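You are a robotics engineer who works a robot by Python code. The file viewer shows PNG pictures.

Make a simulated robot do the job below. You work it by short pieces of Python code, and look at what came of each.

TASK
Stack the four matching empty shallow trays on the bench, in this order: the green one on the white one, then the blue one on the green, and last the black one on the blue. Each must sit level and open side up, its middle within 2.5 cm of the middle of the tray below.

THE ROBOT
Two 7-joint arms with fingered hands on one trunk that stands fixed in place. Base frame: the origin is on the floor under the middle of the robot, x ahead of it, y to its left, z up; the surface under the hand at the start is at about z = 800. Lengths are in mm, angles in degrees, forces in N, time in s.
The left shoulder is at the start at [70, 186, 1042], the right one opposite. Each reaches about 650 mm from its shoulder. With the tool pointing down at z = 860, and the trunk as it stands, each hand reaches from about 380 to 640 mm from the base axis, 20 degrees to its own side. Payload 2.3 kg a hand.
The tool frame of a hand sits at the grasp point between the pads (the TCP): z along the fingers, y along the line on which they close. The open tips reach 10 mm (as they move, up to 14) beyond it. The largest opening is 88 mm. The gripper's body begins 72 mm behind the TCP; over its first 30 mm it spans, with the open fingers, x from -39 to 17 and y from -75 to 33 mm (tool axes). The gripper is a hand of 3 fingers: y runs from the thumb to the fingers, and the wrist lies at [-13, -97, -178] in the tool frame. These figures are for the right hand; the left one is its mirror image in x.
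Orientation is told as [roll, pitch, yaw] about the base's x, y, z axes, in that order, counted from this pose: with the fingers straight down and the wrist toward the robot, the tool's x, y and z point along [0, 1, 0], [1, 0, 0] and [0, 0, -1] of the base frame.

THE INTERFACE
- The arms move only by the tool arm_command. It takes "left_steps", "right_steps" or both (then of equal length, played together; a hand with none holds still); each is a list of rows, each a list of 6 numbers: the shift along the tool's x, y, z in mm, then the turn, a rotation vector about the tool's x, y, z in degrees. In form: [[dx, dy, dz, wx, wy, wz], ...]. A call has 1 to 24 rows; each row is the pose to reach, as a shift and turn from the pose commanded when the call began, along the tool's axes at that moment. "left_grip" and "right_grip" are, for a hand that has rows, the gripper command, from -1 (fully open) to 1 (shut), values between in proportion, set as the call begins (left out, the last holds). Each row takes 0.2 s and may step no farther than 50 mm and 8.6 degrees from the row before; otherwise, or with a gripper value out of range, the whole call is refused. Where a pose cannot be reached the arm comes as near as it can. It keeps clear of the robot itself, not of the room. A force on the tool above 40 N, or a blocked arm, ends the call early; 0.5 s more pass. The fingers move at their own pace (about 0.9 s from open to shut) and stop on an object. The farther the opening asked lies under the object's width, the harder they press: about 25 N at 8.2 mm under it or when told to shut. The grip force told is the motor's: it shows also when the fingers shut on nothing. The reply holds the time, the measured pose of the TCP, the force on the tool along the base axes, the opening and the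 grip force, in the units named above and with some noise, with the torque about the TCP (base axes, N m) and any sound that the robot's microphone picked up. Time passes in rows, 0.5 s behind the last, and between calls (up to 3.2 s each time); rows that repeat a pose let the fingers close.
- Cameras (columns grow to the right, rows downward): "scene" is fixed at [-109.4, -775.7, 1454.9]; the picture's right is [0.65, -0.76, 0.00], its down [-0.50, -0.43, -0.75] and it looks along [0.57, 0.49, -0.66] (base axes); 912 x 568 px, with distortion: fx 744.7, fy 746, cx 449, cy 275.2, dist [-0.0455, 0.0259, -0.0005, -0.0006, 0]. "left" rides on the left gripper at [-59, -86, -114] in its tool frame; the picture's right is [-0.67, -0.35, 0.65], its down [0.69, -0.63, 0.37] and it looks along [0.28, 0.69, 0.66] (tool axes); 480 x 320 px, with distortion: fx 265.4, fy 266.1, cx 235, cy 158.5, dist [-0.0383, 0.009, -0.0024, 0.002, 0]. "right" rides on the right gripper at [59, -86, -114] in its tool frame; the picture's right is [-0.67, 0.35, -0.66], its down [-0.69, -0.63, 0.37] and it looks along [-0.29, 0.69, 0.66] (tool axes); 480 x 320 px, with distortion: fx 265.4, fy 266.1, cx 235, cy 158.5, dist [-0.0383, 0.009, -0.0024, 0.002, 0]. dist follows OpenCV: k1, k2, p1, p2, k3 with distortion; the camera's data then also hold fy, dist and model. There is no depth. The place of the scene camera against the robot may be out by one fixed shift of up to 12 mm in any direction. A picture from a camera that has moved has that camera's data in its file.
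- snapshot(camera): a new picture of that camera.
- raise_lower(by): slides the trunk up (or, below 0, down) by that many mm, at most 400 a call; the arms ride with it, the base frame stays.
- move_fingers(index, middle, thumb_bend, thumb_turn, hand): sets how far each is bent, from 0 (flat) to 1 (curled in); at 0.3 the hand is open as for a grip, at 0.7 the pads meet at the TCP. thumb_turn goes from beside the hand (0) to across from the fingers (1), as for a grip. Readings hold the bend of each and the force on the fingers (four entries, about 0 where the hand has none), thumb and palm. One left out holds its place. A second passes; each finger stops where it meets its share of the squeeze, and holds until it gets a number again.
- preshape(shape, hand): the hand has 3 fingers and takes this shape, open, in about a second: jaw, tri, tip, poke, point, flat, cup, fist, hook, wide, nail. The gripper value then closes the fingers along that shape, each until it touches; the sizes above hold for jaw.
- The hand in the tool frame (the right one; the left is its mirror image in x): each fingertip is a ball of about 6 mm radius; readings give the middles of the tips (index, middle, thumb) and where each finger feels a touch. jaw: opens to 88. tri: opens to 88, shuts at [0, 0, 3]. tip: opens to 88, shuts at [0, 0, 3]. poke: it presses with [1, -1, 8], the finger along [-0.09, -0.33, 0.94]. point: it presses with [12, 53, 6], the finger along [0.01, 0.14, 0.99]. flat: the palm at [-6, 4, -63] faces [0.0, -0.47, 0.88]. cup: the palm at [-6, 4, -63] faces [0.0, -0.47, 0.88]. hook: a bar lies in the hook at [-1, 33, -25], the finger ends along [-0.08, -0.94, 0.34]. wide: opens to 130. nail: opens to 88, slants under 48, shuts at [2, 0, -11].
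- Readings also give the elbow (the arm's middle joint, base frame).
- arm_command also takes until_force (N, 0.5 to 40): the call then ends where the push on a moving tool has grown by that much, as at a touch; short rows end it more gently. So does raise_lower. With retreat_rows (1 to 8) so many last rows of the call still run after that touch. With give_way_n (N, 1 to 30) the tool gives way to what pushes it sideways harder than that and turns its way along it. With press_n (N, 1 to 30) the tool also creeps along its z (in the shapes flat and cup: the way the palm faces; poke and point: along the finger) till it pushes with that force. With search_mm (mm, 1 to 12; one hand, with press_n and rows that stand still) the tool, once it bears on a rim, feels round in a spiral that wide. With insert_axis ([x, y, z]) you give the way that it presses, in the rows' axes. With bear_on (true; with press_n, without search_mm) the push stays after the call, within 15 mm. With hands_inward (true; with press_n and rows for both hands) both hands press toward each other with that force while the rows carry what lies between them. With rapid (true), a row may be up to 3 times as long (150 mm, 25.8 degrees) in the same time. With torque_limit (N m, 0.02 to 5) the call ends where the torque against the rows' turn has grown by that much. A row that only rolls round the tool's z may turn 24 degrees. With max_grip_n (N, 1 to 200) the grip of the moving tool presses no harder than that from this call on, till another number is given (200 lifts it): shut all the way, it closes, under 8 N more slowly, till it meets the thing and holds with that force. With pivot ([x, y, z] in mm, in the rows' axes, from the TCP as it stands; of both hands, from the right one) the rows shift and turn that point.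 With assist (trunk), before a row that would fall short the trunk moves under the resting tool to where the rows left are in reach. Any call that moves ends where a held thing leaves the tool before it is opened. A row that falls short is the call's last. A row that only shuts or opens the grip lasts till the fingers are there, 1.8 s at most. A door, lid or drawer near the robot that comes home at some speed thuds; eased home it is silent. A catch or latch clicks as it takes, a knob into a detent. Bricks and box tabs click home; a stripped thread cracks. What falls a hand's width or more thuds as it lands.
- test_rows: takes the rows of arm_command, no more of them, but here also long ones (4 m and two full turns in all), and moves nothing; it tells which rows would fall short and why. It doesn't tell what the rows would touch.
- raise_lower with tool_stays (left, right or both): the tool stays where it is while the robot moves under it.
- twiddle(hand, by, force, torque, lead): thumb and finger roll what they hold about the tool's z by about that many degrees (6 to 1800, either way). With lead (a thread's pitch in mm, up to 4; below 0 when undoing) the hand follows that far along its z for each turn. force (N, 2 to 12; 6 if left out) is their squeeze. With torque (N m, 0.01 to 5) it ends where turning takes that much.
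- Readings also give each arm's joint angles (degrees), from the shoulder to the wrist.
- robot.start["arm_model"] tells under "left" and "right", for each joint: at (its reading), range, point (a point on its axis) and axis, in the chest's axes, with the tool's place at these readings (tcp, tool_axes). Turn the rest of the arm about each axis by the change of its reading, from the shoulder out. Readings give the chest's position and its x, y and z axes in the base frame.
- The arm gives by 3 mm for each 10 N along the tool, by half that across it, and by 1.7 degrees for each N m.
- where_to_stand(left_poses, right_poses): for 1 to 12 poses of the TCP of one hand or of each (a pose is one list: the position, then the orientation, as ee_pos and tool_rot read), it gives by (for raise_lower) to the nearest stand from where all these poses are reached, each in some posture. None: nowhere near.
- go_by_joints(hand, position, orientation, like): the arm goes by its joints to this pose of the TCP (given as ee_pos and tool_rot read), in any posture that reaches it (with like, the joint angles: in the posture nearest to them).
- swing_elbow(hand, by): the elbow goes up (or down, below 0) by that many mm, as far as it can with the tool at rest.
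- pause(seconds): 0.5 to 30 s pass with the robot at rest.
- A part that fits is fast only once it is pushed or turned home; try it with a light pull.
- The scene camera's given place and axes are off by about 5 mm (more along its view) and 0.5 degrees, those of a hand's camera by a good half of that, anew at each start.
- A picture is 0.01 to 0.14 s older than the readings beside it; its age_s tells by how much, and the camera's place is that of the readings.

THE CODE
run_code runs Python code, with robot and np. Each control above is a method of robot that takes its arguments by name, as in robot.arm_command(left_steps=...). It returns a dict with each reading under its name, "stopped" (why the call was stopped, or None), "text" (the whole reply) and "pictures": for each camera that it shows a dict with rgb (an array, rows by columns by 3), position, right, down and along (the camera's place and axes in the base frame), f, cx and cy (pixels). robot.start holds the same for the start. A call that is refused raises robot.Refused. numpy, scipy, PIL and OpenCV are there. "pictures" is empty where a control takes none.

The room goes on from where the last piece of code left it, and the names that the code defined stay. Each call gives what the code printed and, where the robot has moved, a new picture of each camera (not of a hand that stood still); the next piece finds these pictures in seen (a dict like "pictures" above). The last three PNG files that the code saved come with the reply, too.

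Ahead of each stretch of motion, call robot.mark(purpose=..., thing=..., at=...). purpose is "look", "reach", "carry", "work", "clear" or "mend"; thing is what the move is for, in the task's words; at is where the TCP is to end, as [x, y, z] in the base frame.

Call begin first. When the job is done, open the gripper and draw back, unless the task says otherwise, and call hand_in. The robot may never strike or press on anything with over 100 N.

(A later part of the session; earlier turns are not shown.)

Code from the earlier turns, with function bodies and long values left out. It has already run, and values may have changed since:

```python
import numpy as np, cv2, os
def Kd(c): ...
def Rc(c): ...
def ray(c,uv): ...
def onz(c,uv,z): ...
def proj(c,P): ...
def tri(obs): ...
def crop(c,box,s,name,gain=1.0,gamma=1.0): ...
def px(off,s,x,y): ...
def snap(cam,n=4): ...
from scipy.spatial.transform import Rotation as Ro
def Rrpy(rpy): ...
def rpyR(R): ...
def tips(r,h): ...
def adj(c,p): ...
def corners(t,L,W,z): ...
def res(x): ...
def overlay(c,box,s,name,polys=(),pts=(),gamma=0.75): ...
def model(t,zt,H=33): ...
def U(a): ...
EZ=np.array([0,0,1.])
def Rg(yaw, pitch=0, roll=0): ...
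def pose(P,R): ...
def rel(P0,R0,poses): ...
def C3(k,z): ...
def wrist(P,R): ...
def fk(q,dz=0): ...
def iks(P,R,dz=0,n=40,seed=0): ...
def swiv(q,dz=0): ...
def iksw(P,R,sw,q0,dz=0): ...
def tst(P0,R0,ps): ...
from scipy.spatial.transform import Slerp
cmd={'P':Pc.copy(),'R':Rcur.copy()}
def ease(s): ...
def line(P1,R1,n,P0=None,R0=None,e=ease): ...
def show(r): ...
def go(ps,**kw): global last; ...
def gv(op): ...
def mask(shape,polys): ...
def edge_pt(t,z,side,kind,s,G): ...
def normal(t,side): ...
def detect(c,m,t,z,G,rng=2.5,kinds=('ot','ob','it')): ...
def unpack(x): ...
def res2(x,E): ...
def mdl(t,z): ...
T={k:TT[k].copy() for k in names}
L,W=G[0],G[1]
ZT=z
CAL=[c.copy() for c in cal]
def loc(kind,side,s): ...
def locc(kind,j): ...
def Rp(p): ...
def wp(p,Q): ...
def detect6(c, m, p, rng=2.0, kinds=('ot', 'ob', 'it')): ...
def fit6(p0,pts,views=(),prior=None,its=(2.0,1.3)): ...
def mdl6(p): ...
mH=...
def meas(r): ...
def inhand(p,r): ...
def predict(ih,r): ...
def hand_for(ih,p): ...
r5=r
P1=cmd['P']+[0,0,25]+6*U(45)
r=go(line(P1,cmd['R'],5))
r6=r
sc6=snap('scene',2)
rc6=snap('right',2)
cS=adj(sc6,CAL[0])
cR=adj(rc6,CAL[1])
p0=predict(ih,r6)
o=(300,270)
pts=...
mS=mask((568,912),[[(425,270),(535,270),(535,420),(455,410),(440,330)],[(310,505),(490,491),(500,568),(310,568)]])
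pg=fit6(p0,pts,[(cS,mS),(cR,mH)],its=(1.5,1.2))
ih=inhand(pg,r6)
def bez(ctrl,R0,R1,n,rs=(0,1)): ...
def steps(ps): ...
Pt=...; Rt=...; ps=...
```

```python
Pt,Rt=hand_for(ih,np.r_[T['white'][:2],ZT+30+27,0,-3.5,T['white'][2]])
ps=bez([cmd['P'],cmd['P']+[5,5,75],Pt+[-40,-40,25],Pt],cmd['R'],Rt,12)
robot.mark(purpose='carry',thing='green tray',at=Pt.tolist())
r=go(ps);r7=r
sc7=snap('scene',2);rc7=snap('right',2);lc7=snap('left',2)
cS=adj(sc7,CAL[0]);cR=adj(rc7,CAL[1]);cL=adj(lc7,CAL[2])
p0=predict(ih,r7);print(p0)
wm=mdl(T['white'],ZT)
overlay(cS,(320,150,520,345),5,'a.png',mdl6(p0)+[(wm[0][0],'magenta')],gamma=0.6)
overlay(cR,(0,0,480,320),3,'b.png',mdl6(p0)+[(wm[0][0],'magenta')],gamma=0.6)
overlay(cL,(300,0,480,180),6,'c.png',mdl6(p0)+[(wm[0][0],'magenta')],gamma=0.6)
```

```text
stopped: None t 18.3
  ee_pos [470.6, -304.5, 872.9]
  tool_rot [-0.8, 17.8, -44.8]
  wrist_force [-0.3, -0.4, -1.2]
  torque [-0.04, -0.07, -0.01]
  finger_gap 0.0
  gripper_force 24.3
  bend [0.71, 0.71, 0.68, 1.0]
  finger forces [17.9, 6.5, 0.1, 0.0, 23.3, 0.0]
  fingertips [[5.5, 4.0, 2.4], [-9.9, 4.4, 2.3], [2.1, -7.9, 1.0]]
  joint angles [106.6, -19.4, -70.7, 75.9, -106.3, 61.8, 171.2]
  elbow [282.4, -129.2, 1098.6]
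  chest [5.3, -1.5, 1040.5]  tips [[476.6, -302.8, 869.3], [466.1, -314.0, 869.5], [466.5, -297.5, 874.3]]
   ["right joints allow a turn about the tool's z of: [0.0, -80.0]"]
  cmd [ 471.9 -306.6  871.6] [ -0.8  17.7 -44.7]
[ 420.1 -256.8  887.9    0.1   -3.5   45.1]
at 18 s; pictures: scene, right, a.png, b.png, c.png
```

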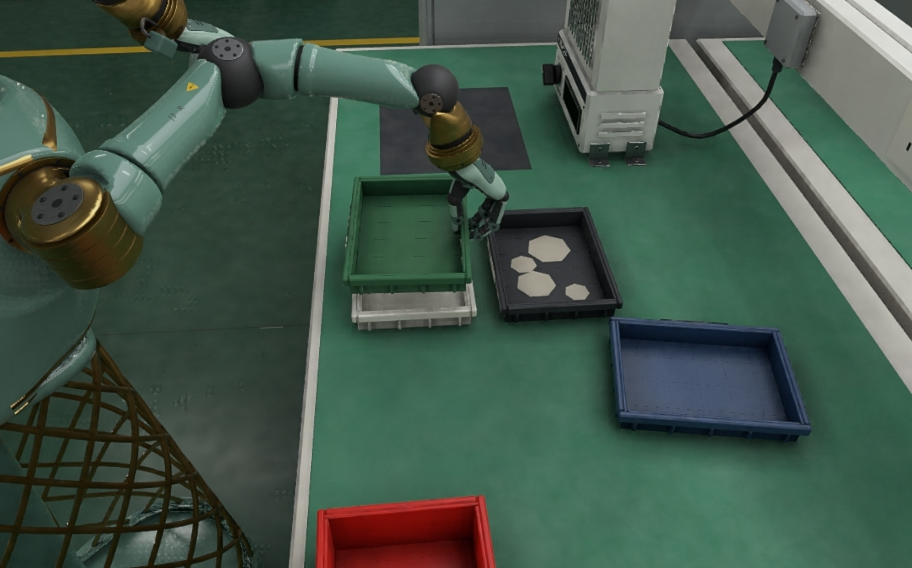

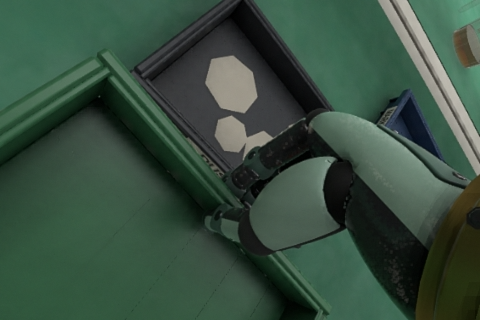

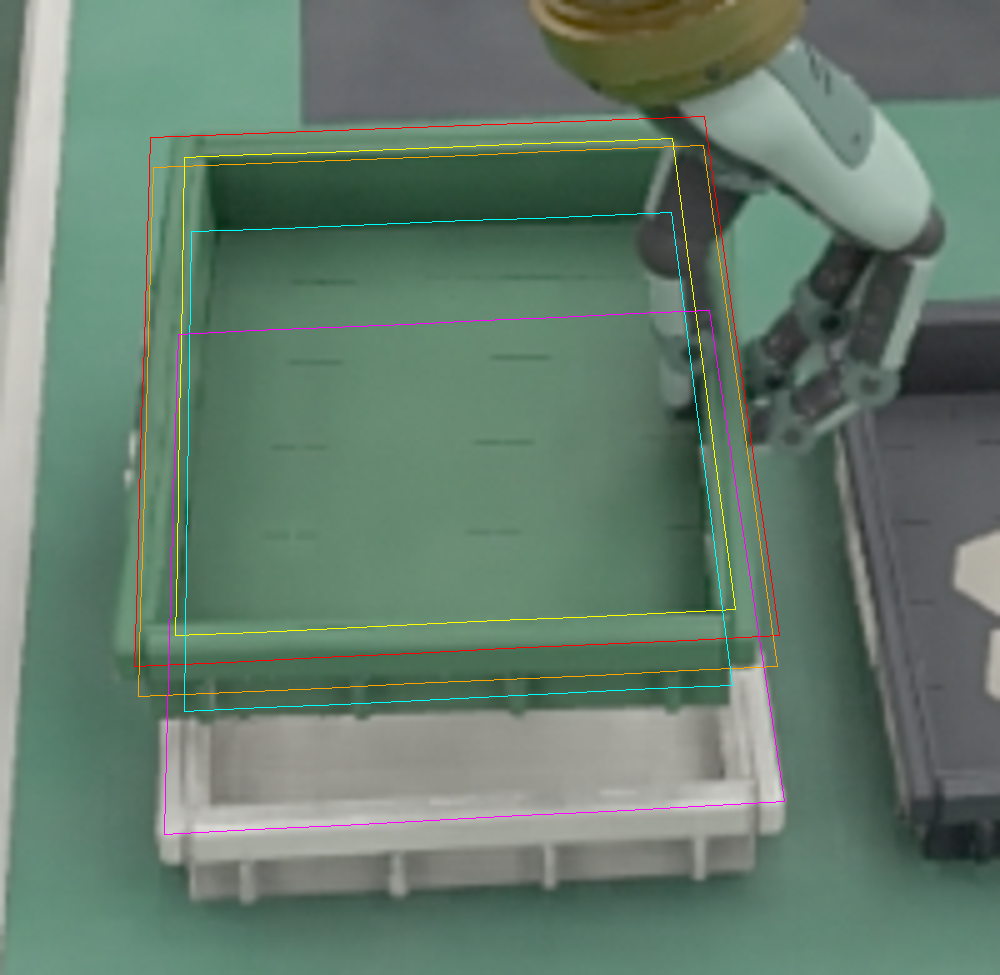

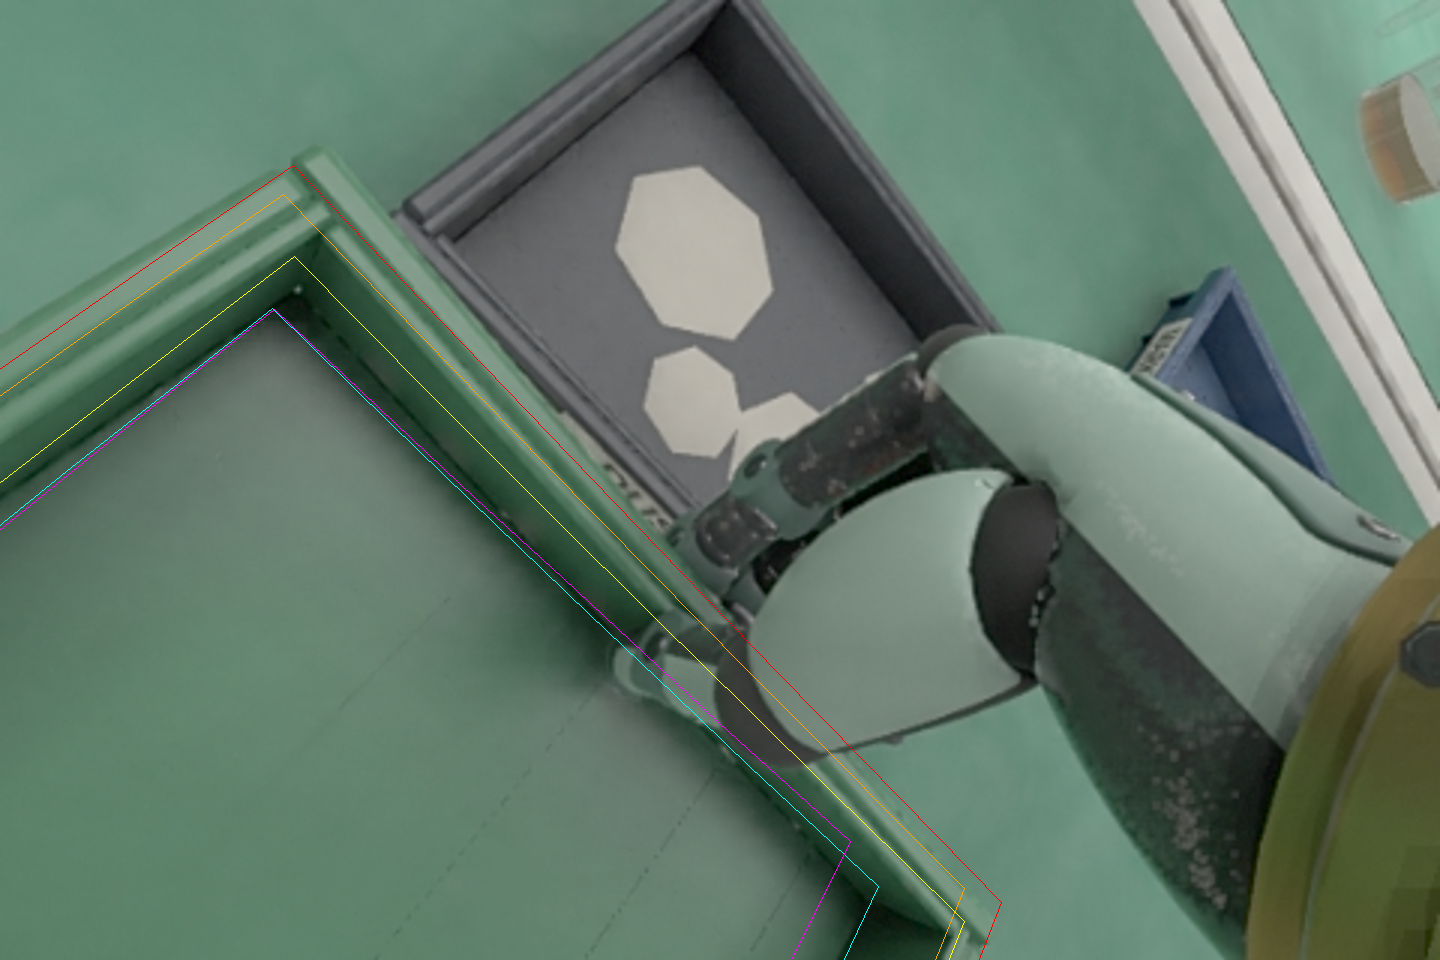

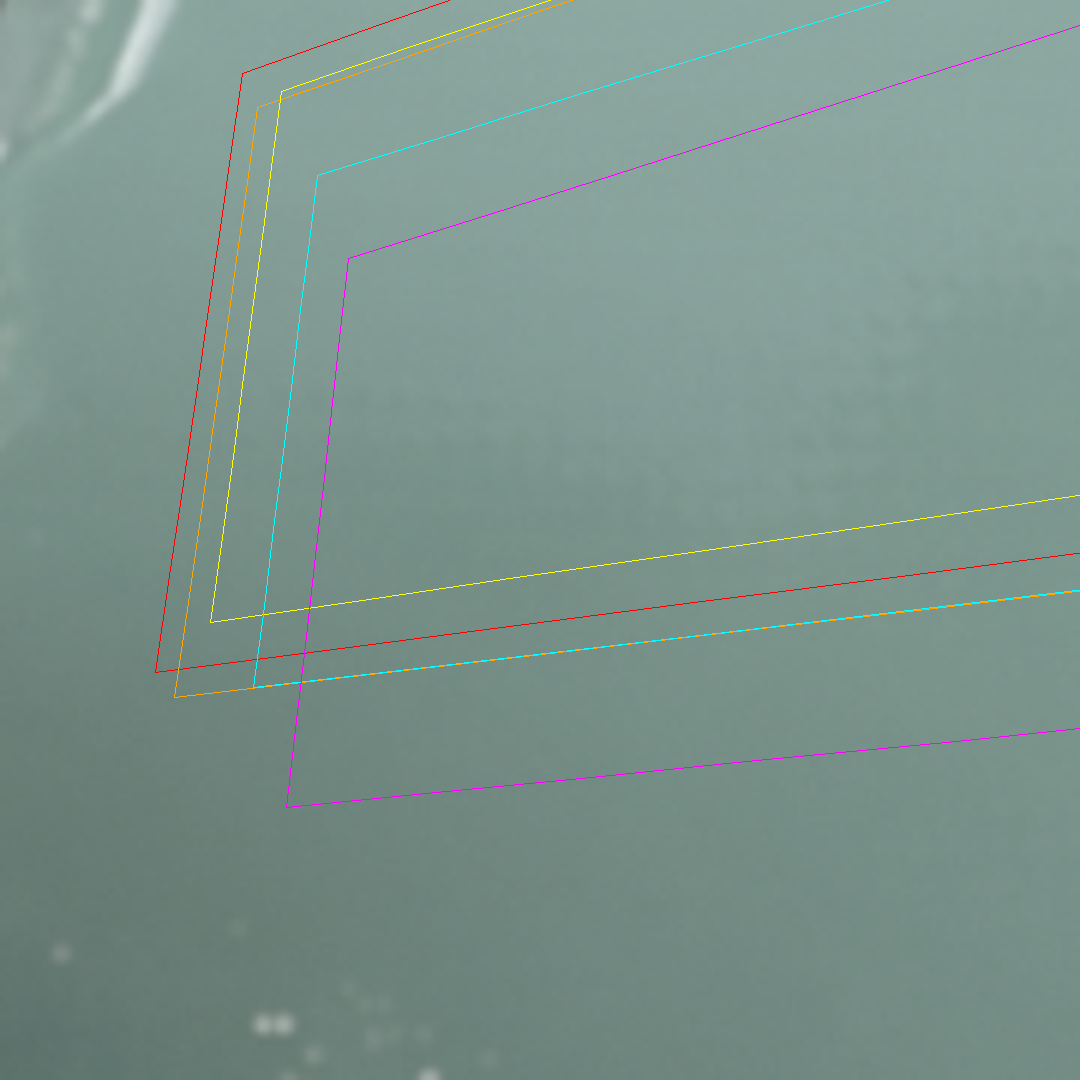

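```python
o=(320,150)
pts=[(cS,locc('ot',0),px(o,5,170,135)),(cS,locc('ot',3),px(o,5,117,645)),(cS,locc('ot',2),px(o,5,757,630)),(cS,locc('fl',0),px(o,5,215,230)),
(cR,locc('ot',1),px((0,0),3,324,146)),(cR,locc('it',1),px((0,0),3,322,238)),(cR,locc('fl',1),px((0,0),3,299,289)),(cR,locc('ot',2),px((0,0),3,997,930)),(cR,locc('fl',2),px((0,0),3,880,905))]
mS=mask((568,912),[[(425,150),(520,150),(520,245),(445,245),(440,180)]])
pg=fit6(p0,pts,[(cS,mS),(cR,mH)],its=(1.5,1.2))
print('tips in tray frame',(tips(r7,'right')-pg[:3])@Rp(pg))
overlay(cS,(320,150,520,345),5,'a.png',mdl6(pg)+[(wm[0][0],'magenta')],gamma=0.6)
overlay(cR,(0,0,480,320),3,'b.png',mdl6(pg)+mdl(T['black'],ZT),gamma=0.6)
ih=inhand(pg,r7)
for tilt in (0,-1.5,pg[4]):
    Pt,Rt=hand_for(ih,np.r_[T['white'][:2],ZT+29,0,tilt,T['white'][2]]);print(Pt,rpyR(Rt),tst(cmd['P'],cmd['R'],line(Pt,Rt,5))[:200])
```

```text
pts fit [ 423.  -254.1  886.9   -1.4   -2.7   41.9]
edge fit [ 422.4 -254.5  887.1   -1.5   -3.1   42. ] [91, 22] rms 0.54
tips in tray frame [[  7.  -71.6 -20.1]
 [ -8.3 -73.  -19.1]
 [  3.3 -61.1 -14.6]]
[ 471.3 -306.5  842.3] [ -4.   19.4 -42.7] every row is in reach
[ 471.6 -306.2  842.3] [ -2.4  19.4 -42.1] every row is in reach
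[ 471.9 -305.9  842.4] [ -0.7  19.3 -41.6] every row is in reach
at 18 s; pictures: scene, a.png, b.png
```

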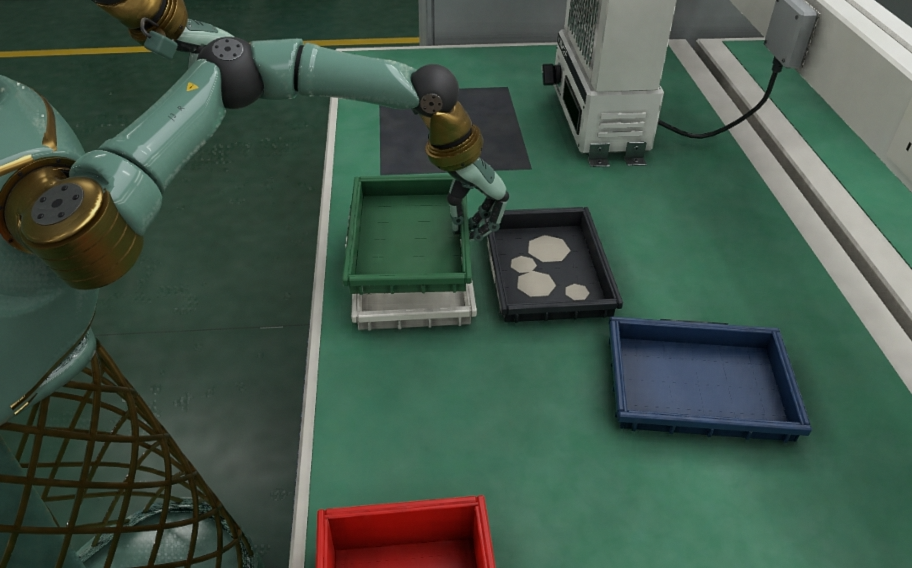

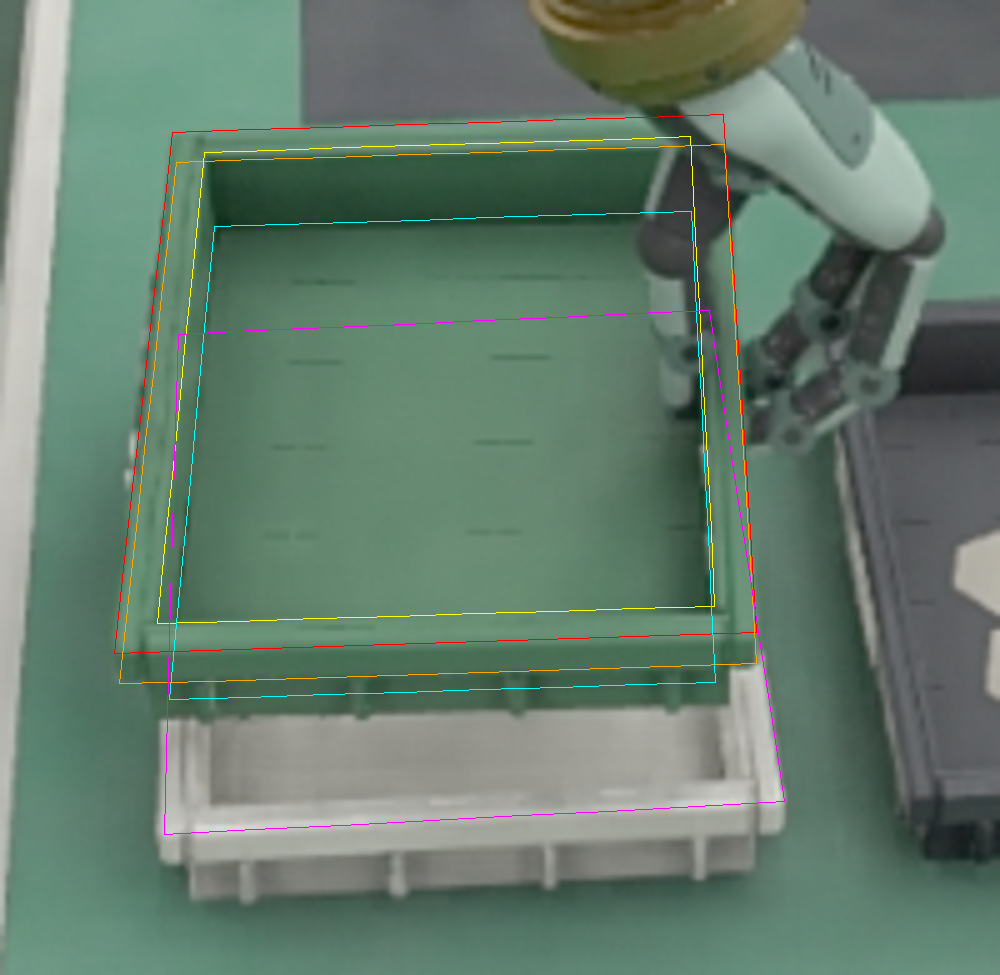

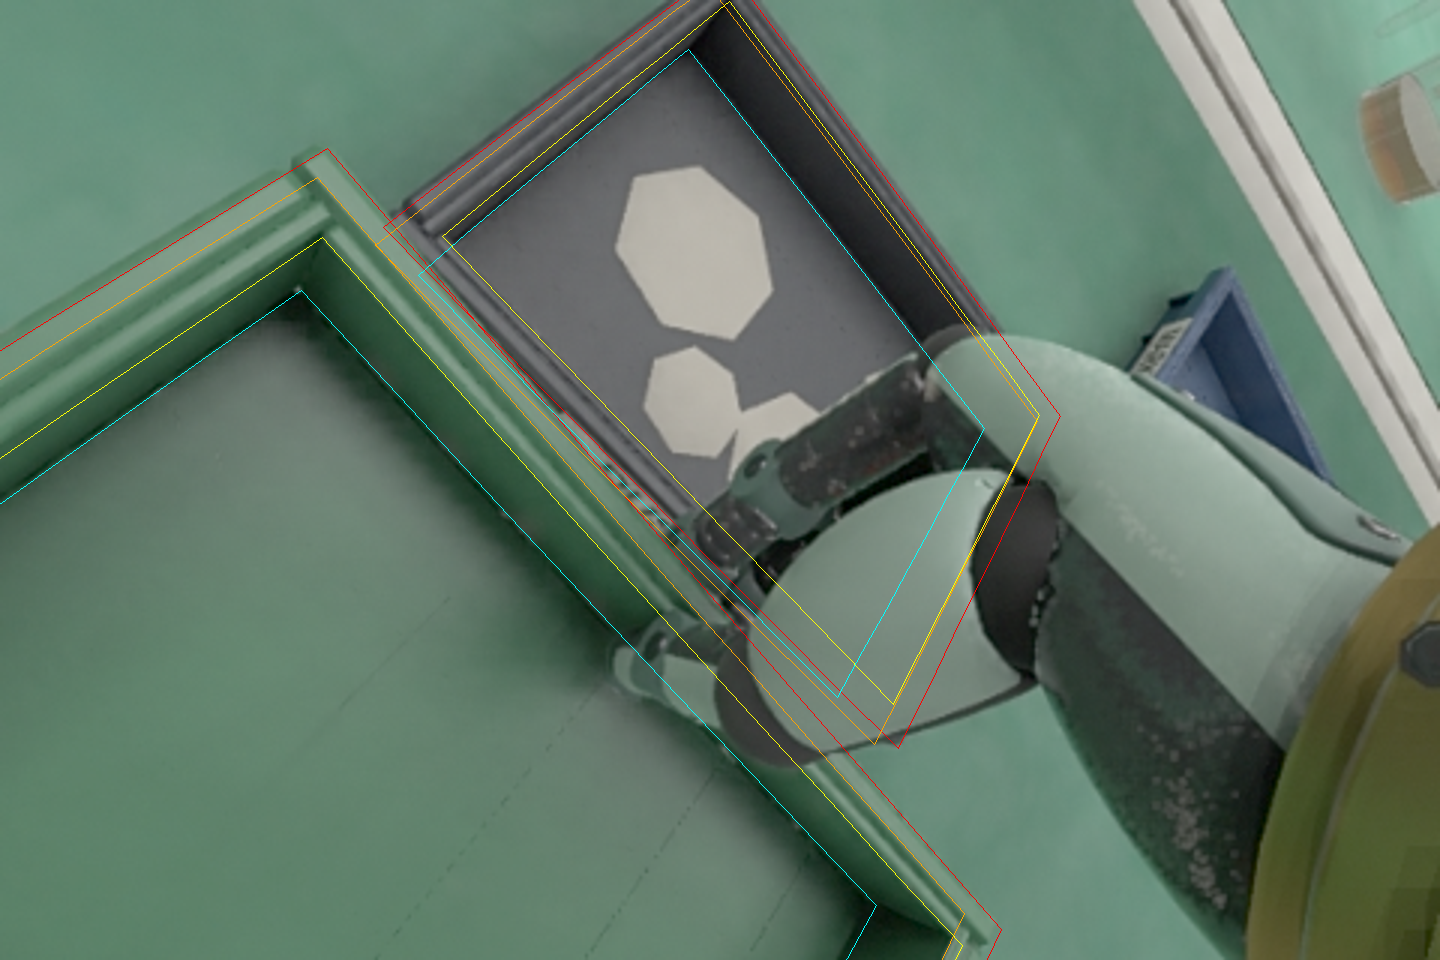

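```python
Pt,Rt=hand_for(ih,np.r_[T['white'][:2],ZT+29.5,0,-0.8,T['white'][2]])
off=0.6*(cmd['P']-meas(r7)[0]);off[2]=0
Pt=Pt+off
ps=line(Pt+10*EZ,Rt,4,e=lambda s:s)+[(Pt+dz*EZ,Rt) for dz in (6,3,0.5,-2,-4,-6)]
print(tst(cmd['P'],cmd['R'],ps))
robot.mark(purpose='carry',thing='green tray',at=Pt.tolist())
r=go(ps,until_force=3.5);r8=r
sc8=snap('scene',2);rc8=snap('right',2)
cS=adj(sc8,CAL[0]);cR=adj(rc8,CAL[1])
p0=predict(ih,r8);print(p0)
pw=np.r_[T['white'][:2],ZT+29.5,0,0,T['white'][2]]
overlay(cS,(320,160,520,345),6,'a.png',mdl6(pw)[:1]+[(wm[0][0],'magenta')],gamma=0.6)
overlay(cR,(0,0,480,320),3,'b.png',mdl6(pw),gamma=0.6)
```

```text
every row is in reach
stopped: stopped in row 9 (right hand): the force on the tool changed by as much as was asked; the commanded pose now lies on the row's line, as far along as the tool got t 20.6
  ee_pos [471.7, -306.0, 844.7]
  tool_rot [-3.0, 19.4, -42.5]
  wrist_force [0.7, -0.4, -0.5]
  torque [-0.11, -0.09, 0.02]
  finger_gap 0.0
  gripper_force 24.7
  bend [0.71, 0.71, 0.68, 1.0]
  finger forces [18.1, 6.8, 0.0, 0.0, 23.7, 0.0]
  fingertips [[5.5, 4.0, 2.4], [-9.9, 4.4, 2.3], [1.6, -6.8, 2.0]]
  joint angles [102.5, -17.3, -69.8, 71.9, -106.5, 60.5, 170.3]
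  elbow [290.2, -139.3, 1085.5]
  chest [5.0, -1.4, 1040.5]  tips [[477.5, -304.0, 840.8], [467.6, -315.8, 841.6], [467.5, -300.1, 845.0]]
   ["right joints allow a turn about the tool's z of: [0.0, -70.0]", "stopped in row 9 (right hand): the force on the tool changed by as much as was asked; the commanded pose now lies on the row's line, as far along as the tool got"]
  cmd [ 471.7 -306.   844.7] [ -3.   19.4 -42.5]
[ 421.6 -258.5  860.8    0.    -1.    45. ]
at 21 s; pictures: scene, right, a.png, b.png
```

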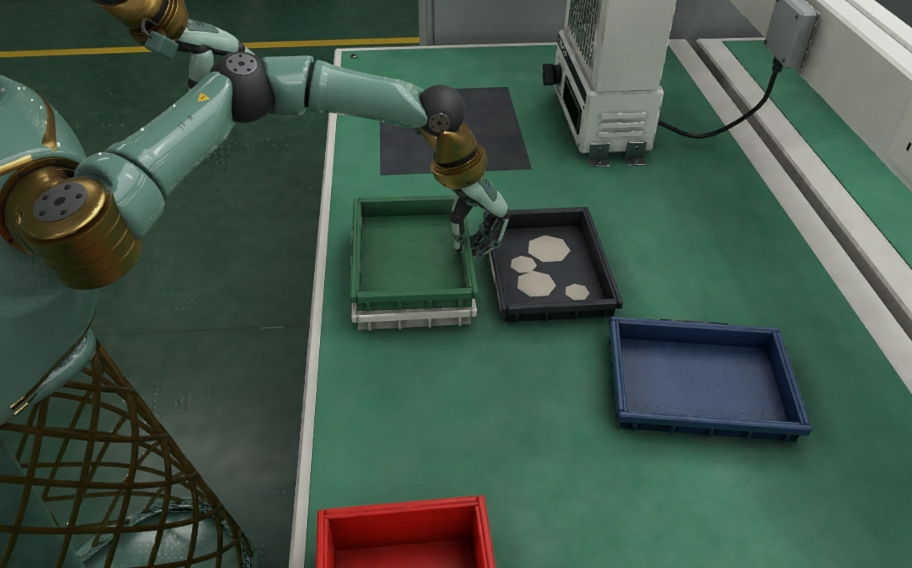

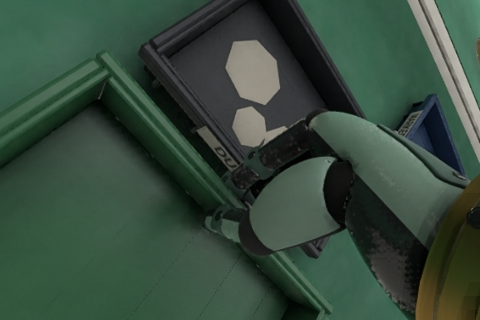

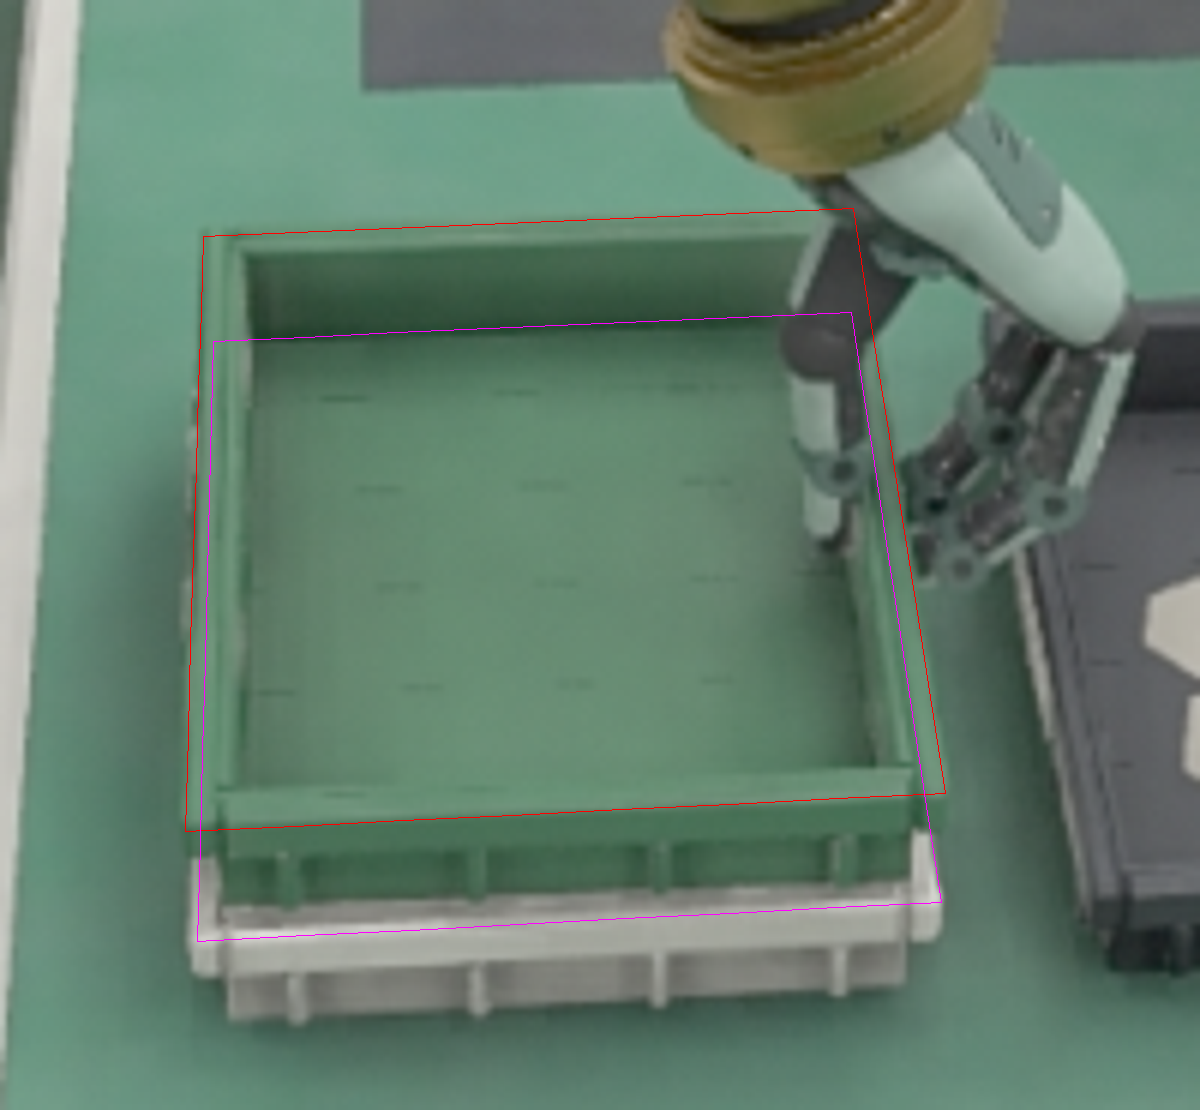

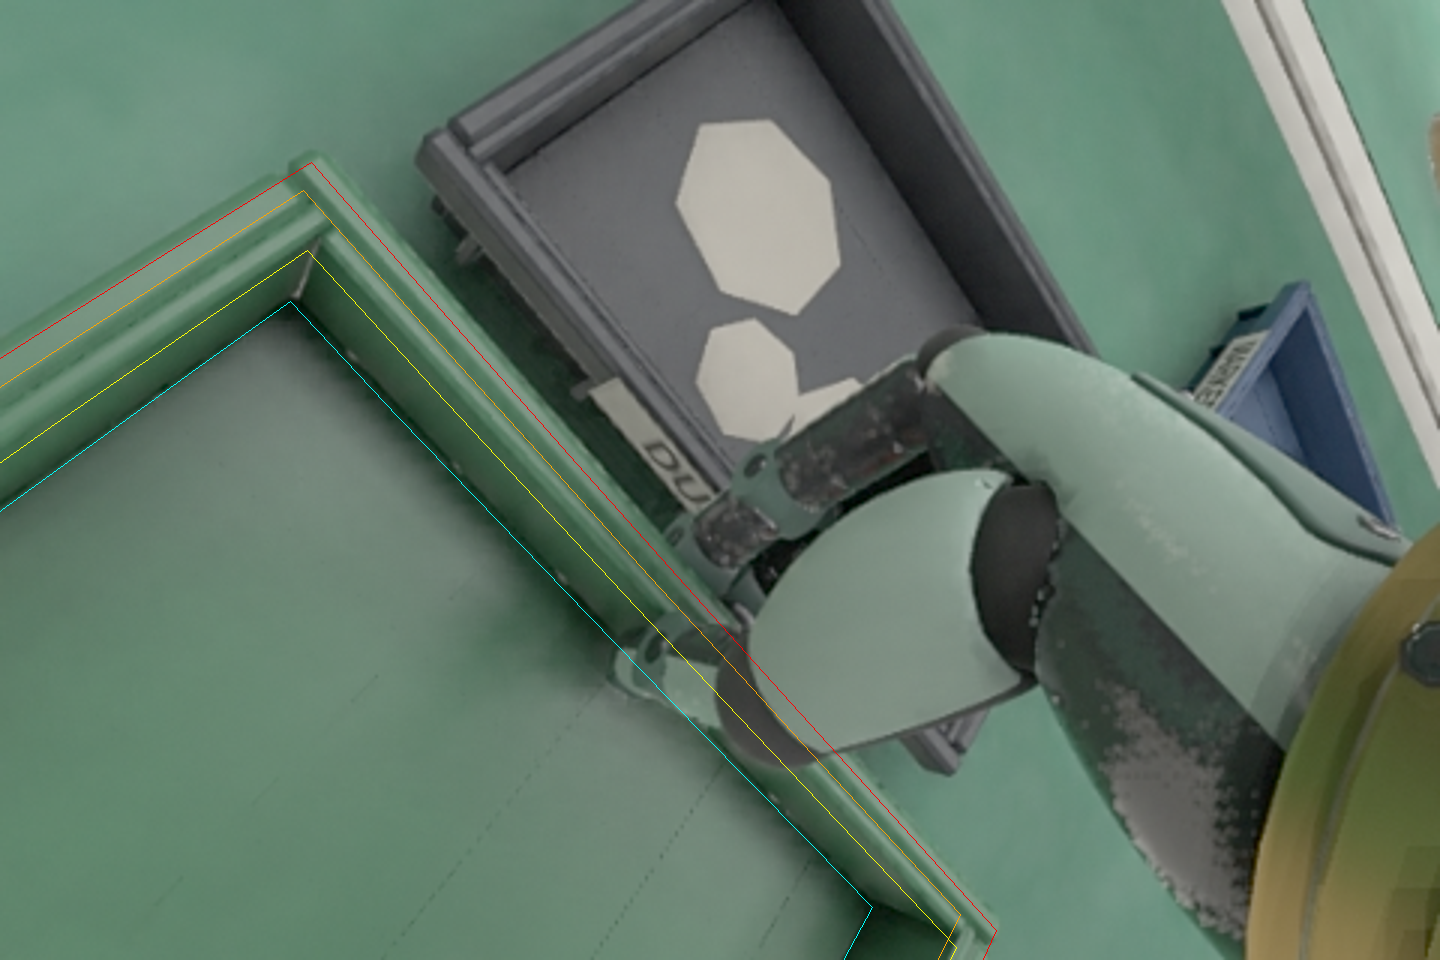

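```python
yb=T['blue'][2]
for pb in (-24,-28,-31):
    Rb=Rg(yb,pb,0);Pb=C3('blue',819.5)-(L/2-6)*U(yb)
    up=cmd['P']+[0,0,45]
    ps=[(up,cmd['R'])]+bez([up,up+[0,-20,30],Pb+[0,30,80],Pb+[0,0,45]],cmd['R'],Rb,8)+[(Pb,Rb),(Pb+40*EZ,Rb)]
    Rs=Rg(45,pb,0);Ps=C3('white',879)-(L/2-6)*U(45)
    ps+=bez([Pb+40*EZ,Pb+120*EZ,Ps+[0,-60,60],Ps+30*EZ],Rb,Rs,8)+[(Ps,Rs)]
    print(pb,tst(cmd['P'],cmd['R'],ps)[:250])
    q=np.array([108,24,-38,72,-1,15,36.])
    for sw in (-50,-30,-10):
        q,c=iksw(Pb,Rb,sw,q);print('  ',sw,q,round(c,1))
```

```text
-24 every row is in reach
   -50 [ 98.7  15.  -50.6  74.8  -9.3  21.6  63. ] 0.0
   -30 [107.3  23.5 -37.1  74.8   7.6  21.4  28.2] 0.0
   -10 [114.   33.5 -24.1  74.8  21.1  24.6  -3.2] 0.0
-28 every row is in reach
   -50 [ 97.5  14.2 -49.3  76.9   3.4  25.9  51.8] 0.0
   -30 [106.1  23.  -36.   76.9  13.5  27.8  23.5] 0.0
   -10 [112.7  33.4 -23.   76.9  19.9  31.6  -1.5] 0.0
-31 every row is in reach
   -50 [ 96.5  13.7 -48.3  78.1  10.7  29.5  45.8] 0.0
   -30 [104.9  22.7 -35.   78.1  16.7  32.6  21.2] 0.0
   -10 [111.5  33.4 -22.1  78.1  19.6  36.7  -0.7] 0.0
at 21 s; pictures: scene
```

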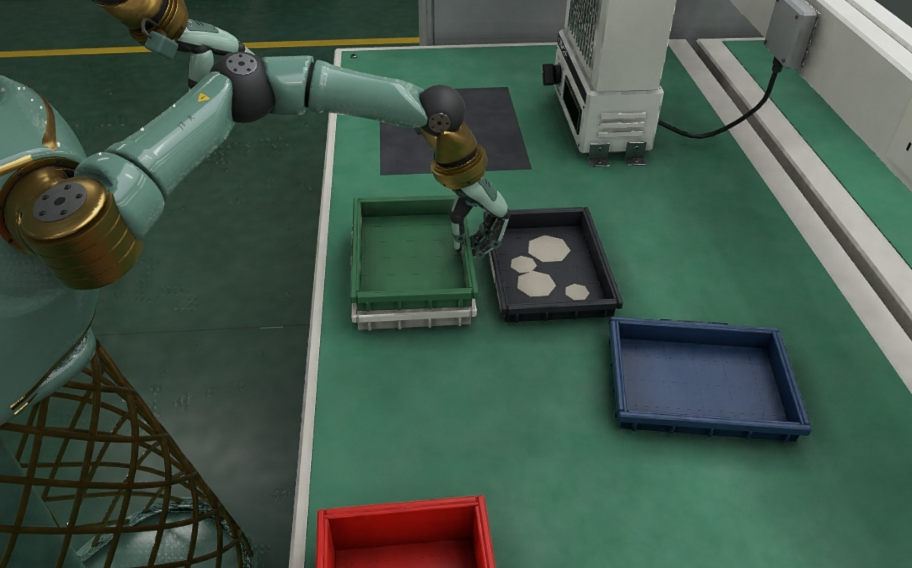

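```python
up=cmd['P']+[0,0,36]+1.0*U(-45)
robot.mark(purpose='clear',thing='green tray',at=up.tolist())
r=go([(cmd['P']-0.5*EZ,cmd['R'])]*2+line(up,cmd['R'],3),right_grip=gv(25))
Rb=Rg(yb,-27,0);Pb=C3('blue',819.5)-(L/2-6)*U(yb)
Ph=Pb+40*EZ
ps=bez([up,up+[0,-25,30],Ph+[0,35,50],Ph],cmd['R'],Rb,12,rs=(0.03,0.95));print(steps(ps),tst(cmd['P'],cmd['R'],ps))
if not r['stopped'] and r['right_finger_gap']>20:
    robot.mark(purpose='reach',thing='blue tray',at=Ph.tolist())
    r=go(ps);r9=r
    sc9=snap('scene',2);rc9=snap('right',2)
    cS=adj(sc9,CAL[0]);cR=adj(rc9,CAL[1])
    tp=[(p,6,'red') for p in tips(r9,'right')]
    overlay(cS,(320,160,660,440),4,'a.png',mdl6(pw)[:1]+[(wm[0][0],'magenta')]+mdl(T['blue'],ZT),tp,gamma=0.6)
    overlay(cR,(0,0,480,320),3,'b.png',mdl(T['blue'],ZT)+mdl(T['black'],ZT),tp,gamma=0.6)
```

```text
stopped: None t 23.0
  ee_pos [473.4, -308.3, 879.1]
  tool_rot [-2.9, 19.6, -42.5]
  wrist_force [0.5, -0.3, -0.4]
  torque [-0.02, -0.02, 0.0]
  finger_gap 24.8
  gripper_force 0.1
  bend [0.59, 0.58, 0.58, 1.0]
  finger forces [0.0, 0.0, 0.0, 0.0, 0.0, 0.0]
  fingertips [[5.0, 17.0, 3.3], [-9.2, 17.9, 4.1], [-0.2, -20.0, 2.1]]
  joint angles [106.2, -16.6, -72.2, 69.6, -109.3, 65.7, 171.7]
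  elbow [292.3, -138.9, 1099.0]
  chest [4.8, -1.4, 1040.5]  tips [[487.6, -314.8, 870.1], [478.6, -325.8, 869.7], [458.8, -295.3, 883.8]]
   ["right joints allow a turn about the tool's z of: [0.0, -70.0]"]
  cmd [ 472.4 -306.7  880.7] [ -3.   19.4 -42.5]
[31.2  6.1] every row is in reach
stopped: None t 25.8
  ee_pos [442.1, -557.0, 860.0]
  tool_rot [-0.4, -26.9, -54.2]
  wrist_force [-0.3, -0.2, 0.5]
  torque [0.0, 0.04, 0.01]
  finger_gap 24.8
  gripper_force 0.1
  bend [0.59, 0.58, 0.58, 1.0]
  finger forces [0.0, 0.1, 0.0, 0.0, 0.0, 0.1]
  fingertips [[5.0, 17.0, 3.3], [-9.2, 17.9, 4.1], [-0.2, -20.0, 2.1]]
  joint angles [88.2, 3.7, -75.6, 83.1, -25.7, 32.5, 104.1]
  elbow [296.5, -222.4, 1028.9]
  chest [4.2, -3.2, 1042.7]  tips [[455.9, -567.6, 864.7], [445.0, -576.8, 864.5], [432.0, -543.4, 849.1]]
   ["right joints allow a turn about the tool's z of: [70.0, -80.0]"]
  cmd [ 442.2 -555.7  859.5] [  0. -27. -55.]
at 26 s; pictures: scene, right, a.png, b.png
```

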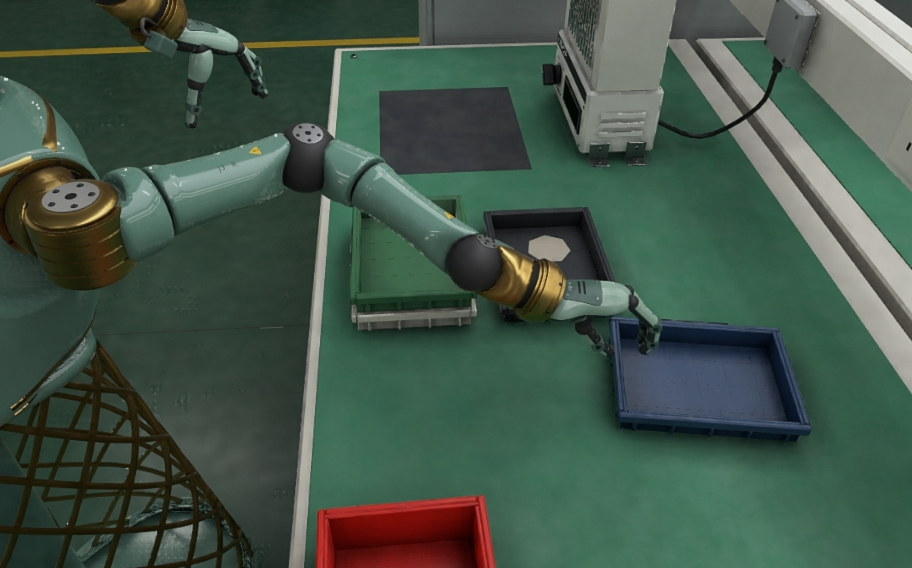

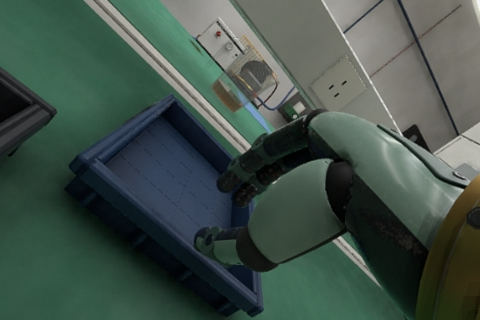

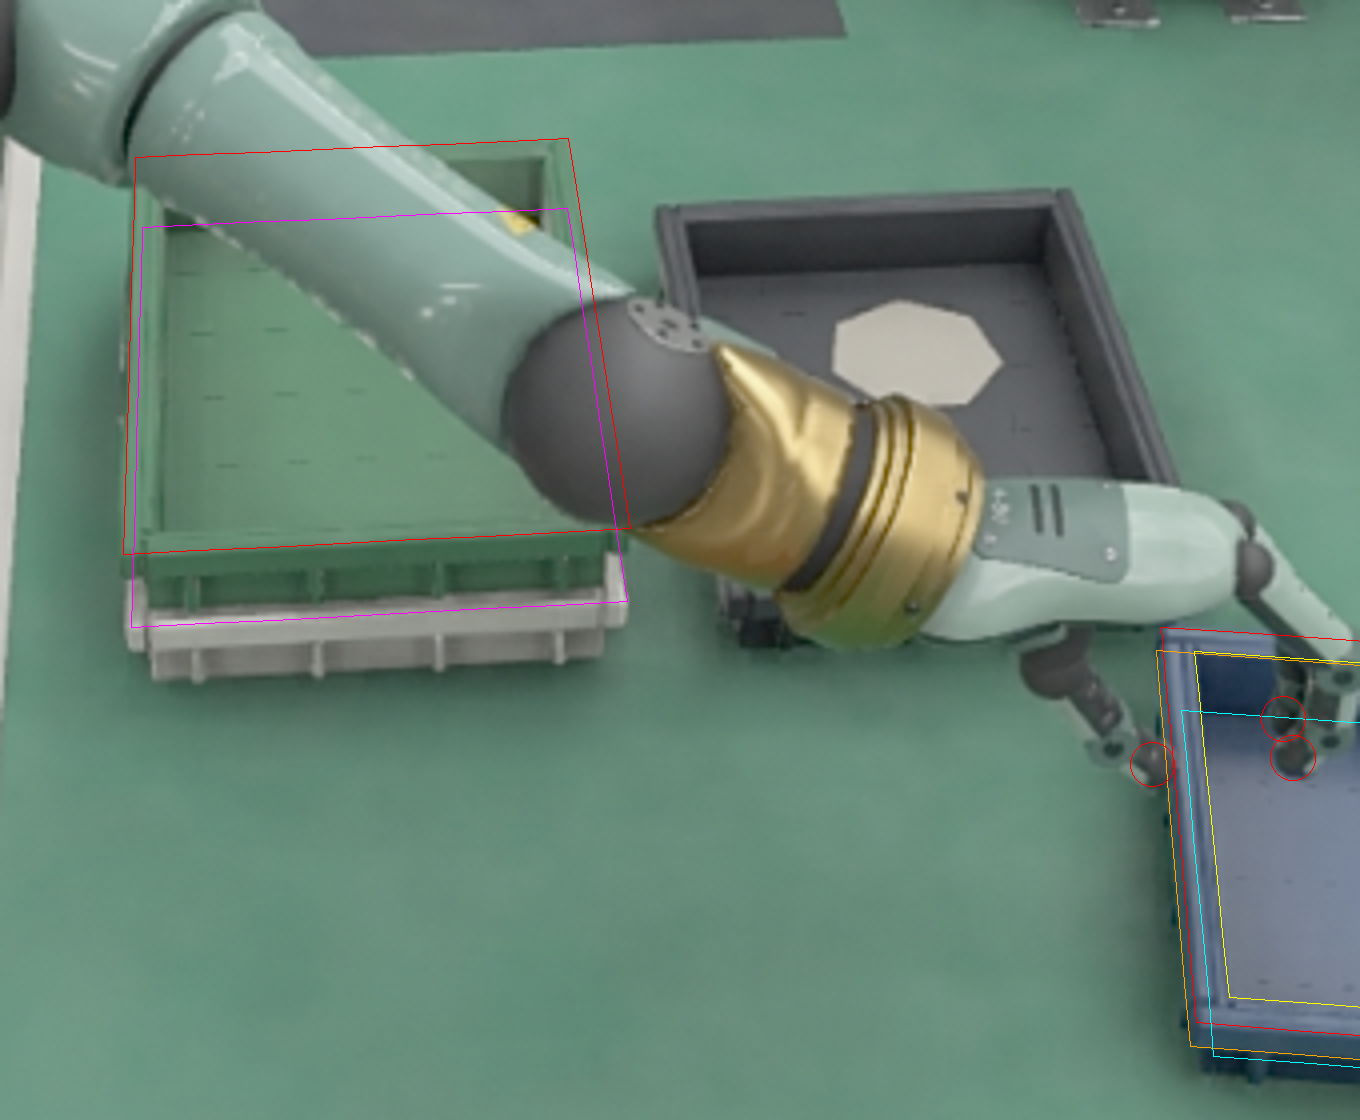

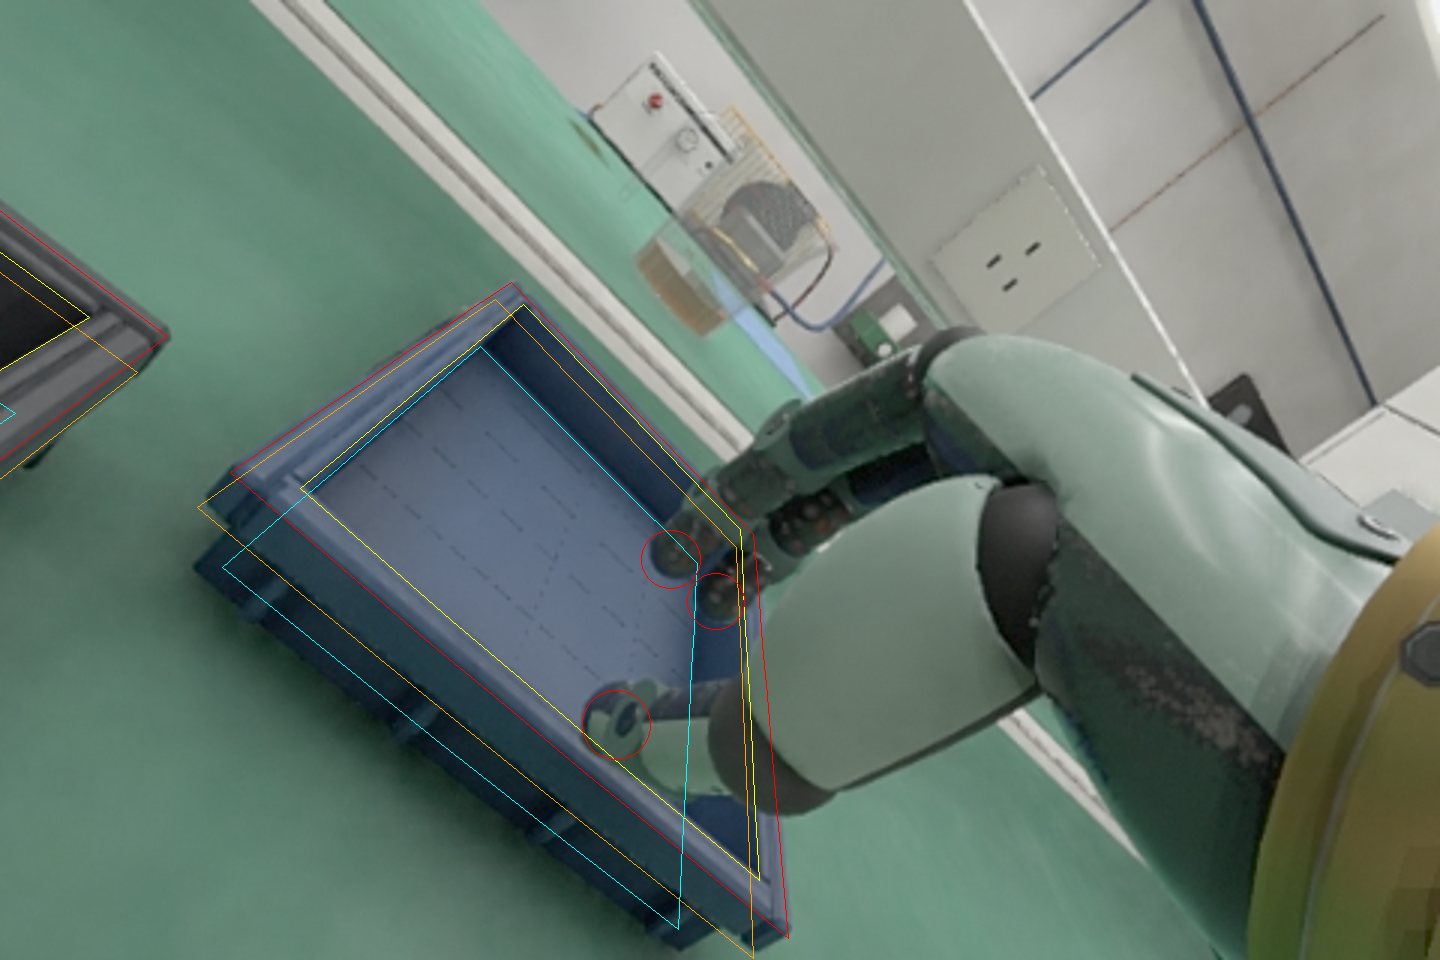

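```python
Pb=C3('blue',818.8)-(L/2-5.8)*U(yb)
robot.mark(purpose='reach',thing='blue tray',at=Pb.tolist())
r=go(line(Pb,Rb,4))
if not r['stopped'] and np.linalg.norm(r['right_wrist_force'])<4:
    r=go([(Pb,Rb)],right_grip=1)
r10=r;print(r.get('right_touch'))
sc10=snap('scene',2);rc10=snap('right',2)
cS=adj(sc10,CAL[0]);cR=adj(rc10,CAL[1])
overlay(cS,(570,290,830,460),5,'a.png',mdl(T['blue'],ZT),gamma=0.6)
overlay(cR,(0,0,480,320),3,'b.png',mdl(T['blue'],ZT),gamma=0.5)
```

```text
stopped: None t 26.9
  ee_pos [442.5, -556.6, 819.4]
  tool_rot [-0.4, -26.9, -54.2]
  wrist_force [-0.1, 0.3, 0.9]
  torque [-0.01, -0.01, -0.03]
  finger_gap 24.8
  gripper_force 0.1
  bend [0.59, 0.58, 0.58, 1.0]
  finger forces [0.0, 0.1, 0.0, 0.0, 0.0, 0.0]
  fingertips [[5.0, 17.0, 3.3], [-9.2, 17.9, 4.1], [-0.2, -20.0, 2.1]]
  joint angles [79.5, 4.2, -75.8, 78.7, -17.7, 30.8, 104.3]
  elbow [291.1, -223.5, 996.7]
  chest [4.2, -3.0, 1042.7]  tips [[456.3, -567.2, 824.1], [445.4, -576.4, 823.9], [432.4, -543.0, 808.5]]
   ["right joints allow a turn about the tool's z of: [70.0, -80.0]"]
  cmd [ 442.1 -555.5  818.8] [  0. -27. -55.]
stopped: None t 28.7
  ee_pos [442.3, -556.8, 819.3]
  tool_rot [-0.3, -26.9, -54.5]
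  wrist_force [0.2, 0.5, -0.6]
  torque [-0.08, -0.05, 0.09]
  finger_gap 2.5
  gripper_force 25.2
  bend [0.71, 0.71, 0.67, 1.0]
  finger forces [14.3, 8.8, 0.1, 0.0, 25.4, 0.0]
  fingertips [[4.1, 3.8, 2.3], [-12.1, 4.1, 2.6], [0.2, -7.2, 0.8]]
  joint angles [79.5, 4.2, -75.8, 78.7, -17.5, 30.5, 104.4]
  elbow [293.7, -224.1, 998.6]
  chest [4.3, -2.9, 1042.7]  tips [[448.2, -558.0, 818.9], [435.2, -567.7, 818.9], [438.9, -551.8, 815.3]]
   ["right joints allow a turn about the tool's z of: [70.0, -80.0]"]
  cmd [ 442.1 -555.5  818.8] [  0. -27. -55.]
[[4.2, 1.2, 1.8], [-12.3, 0.5, -0.1], [0.0, -5.9, -3.3]]
at 29 s; pictures: scene, right, a.png, b.png
```

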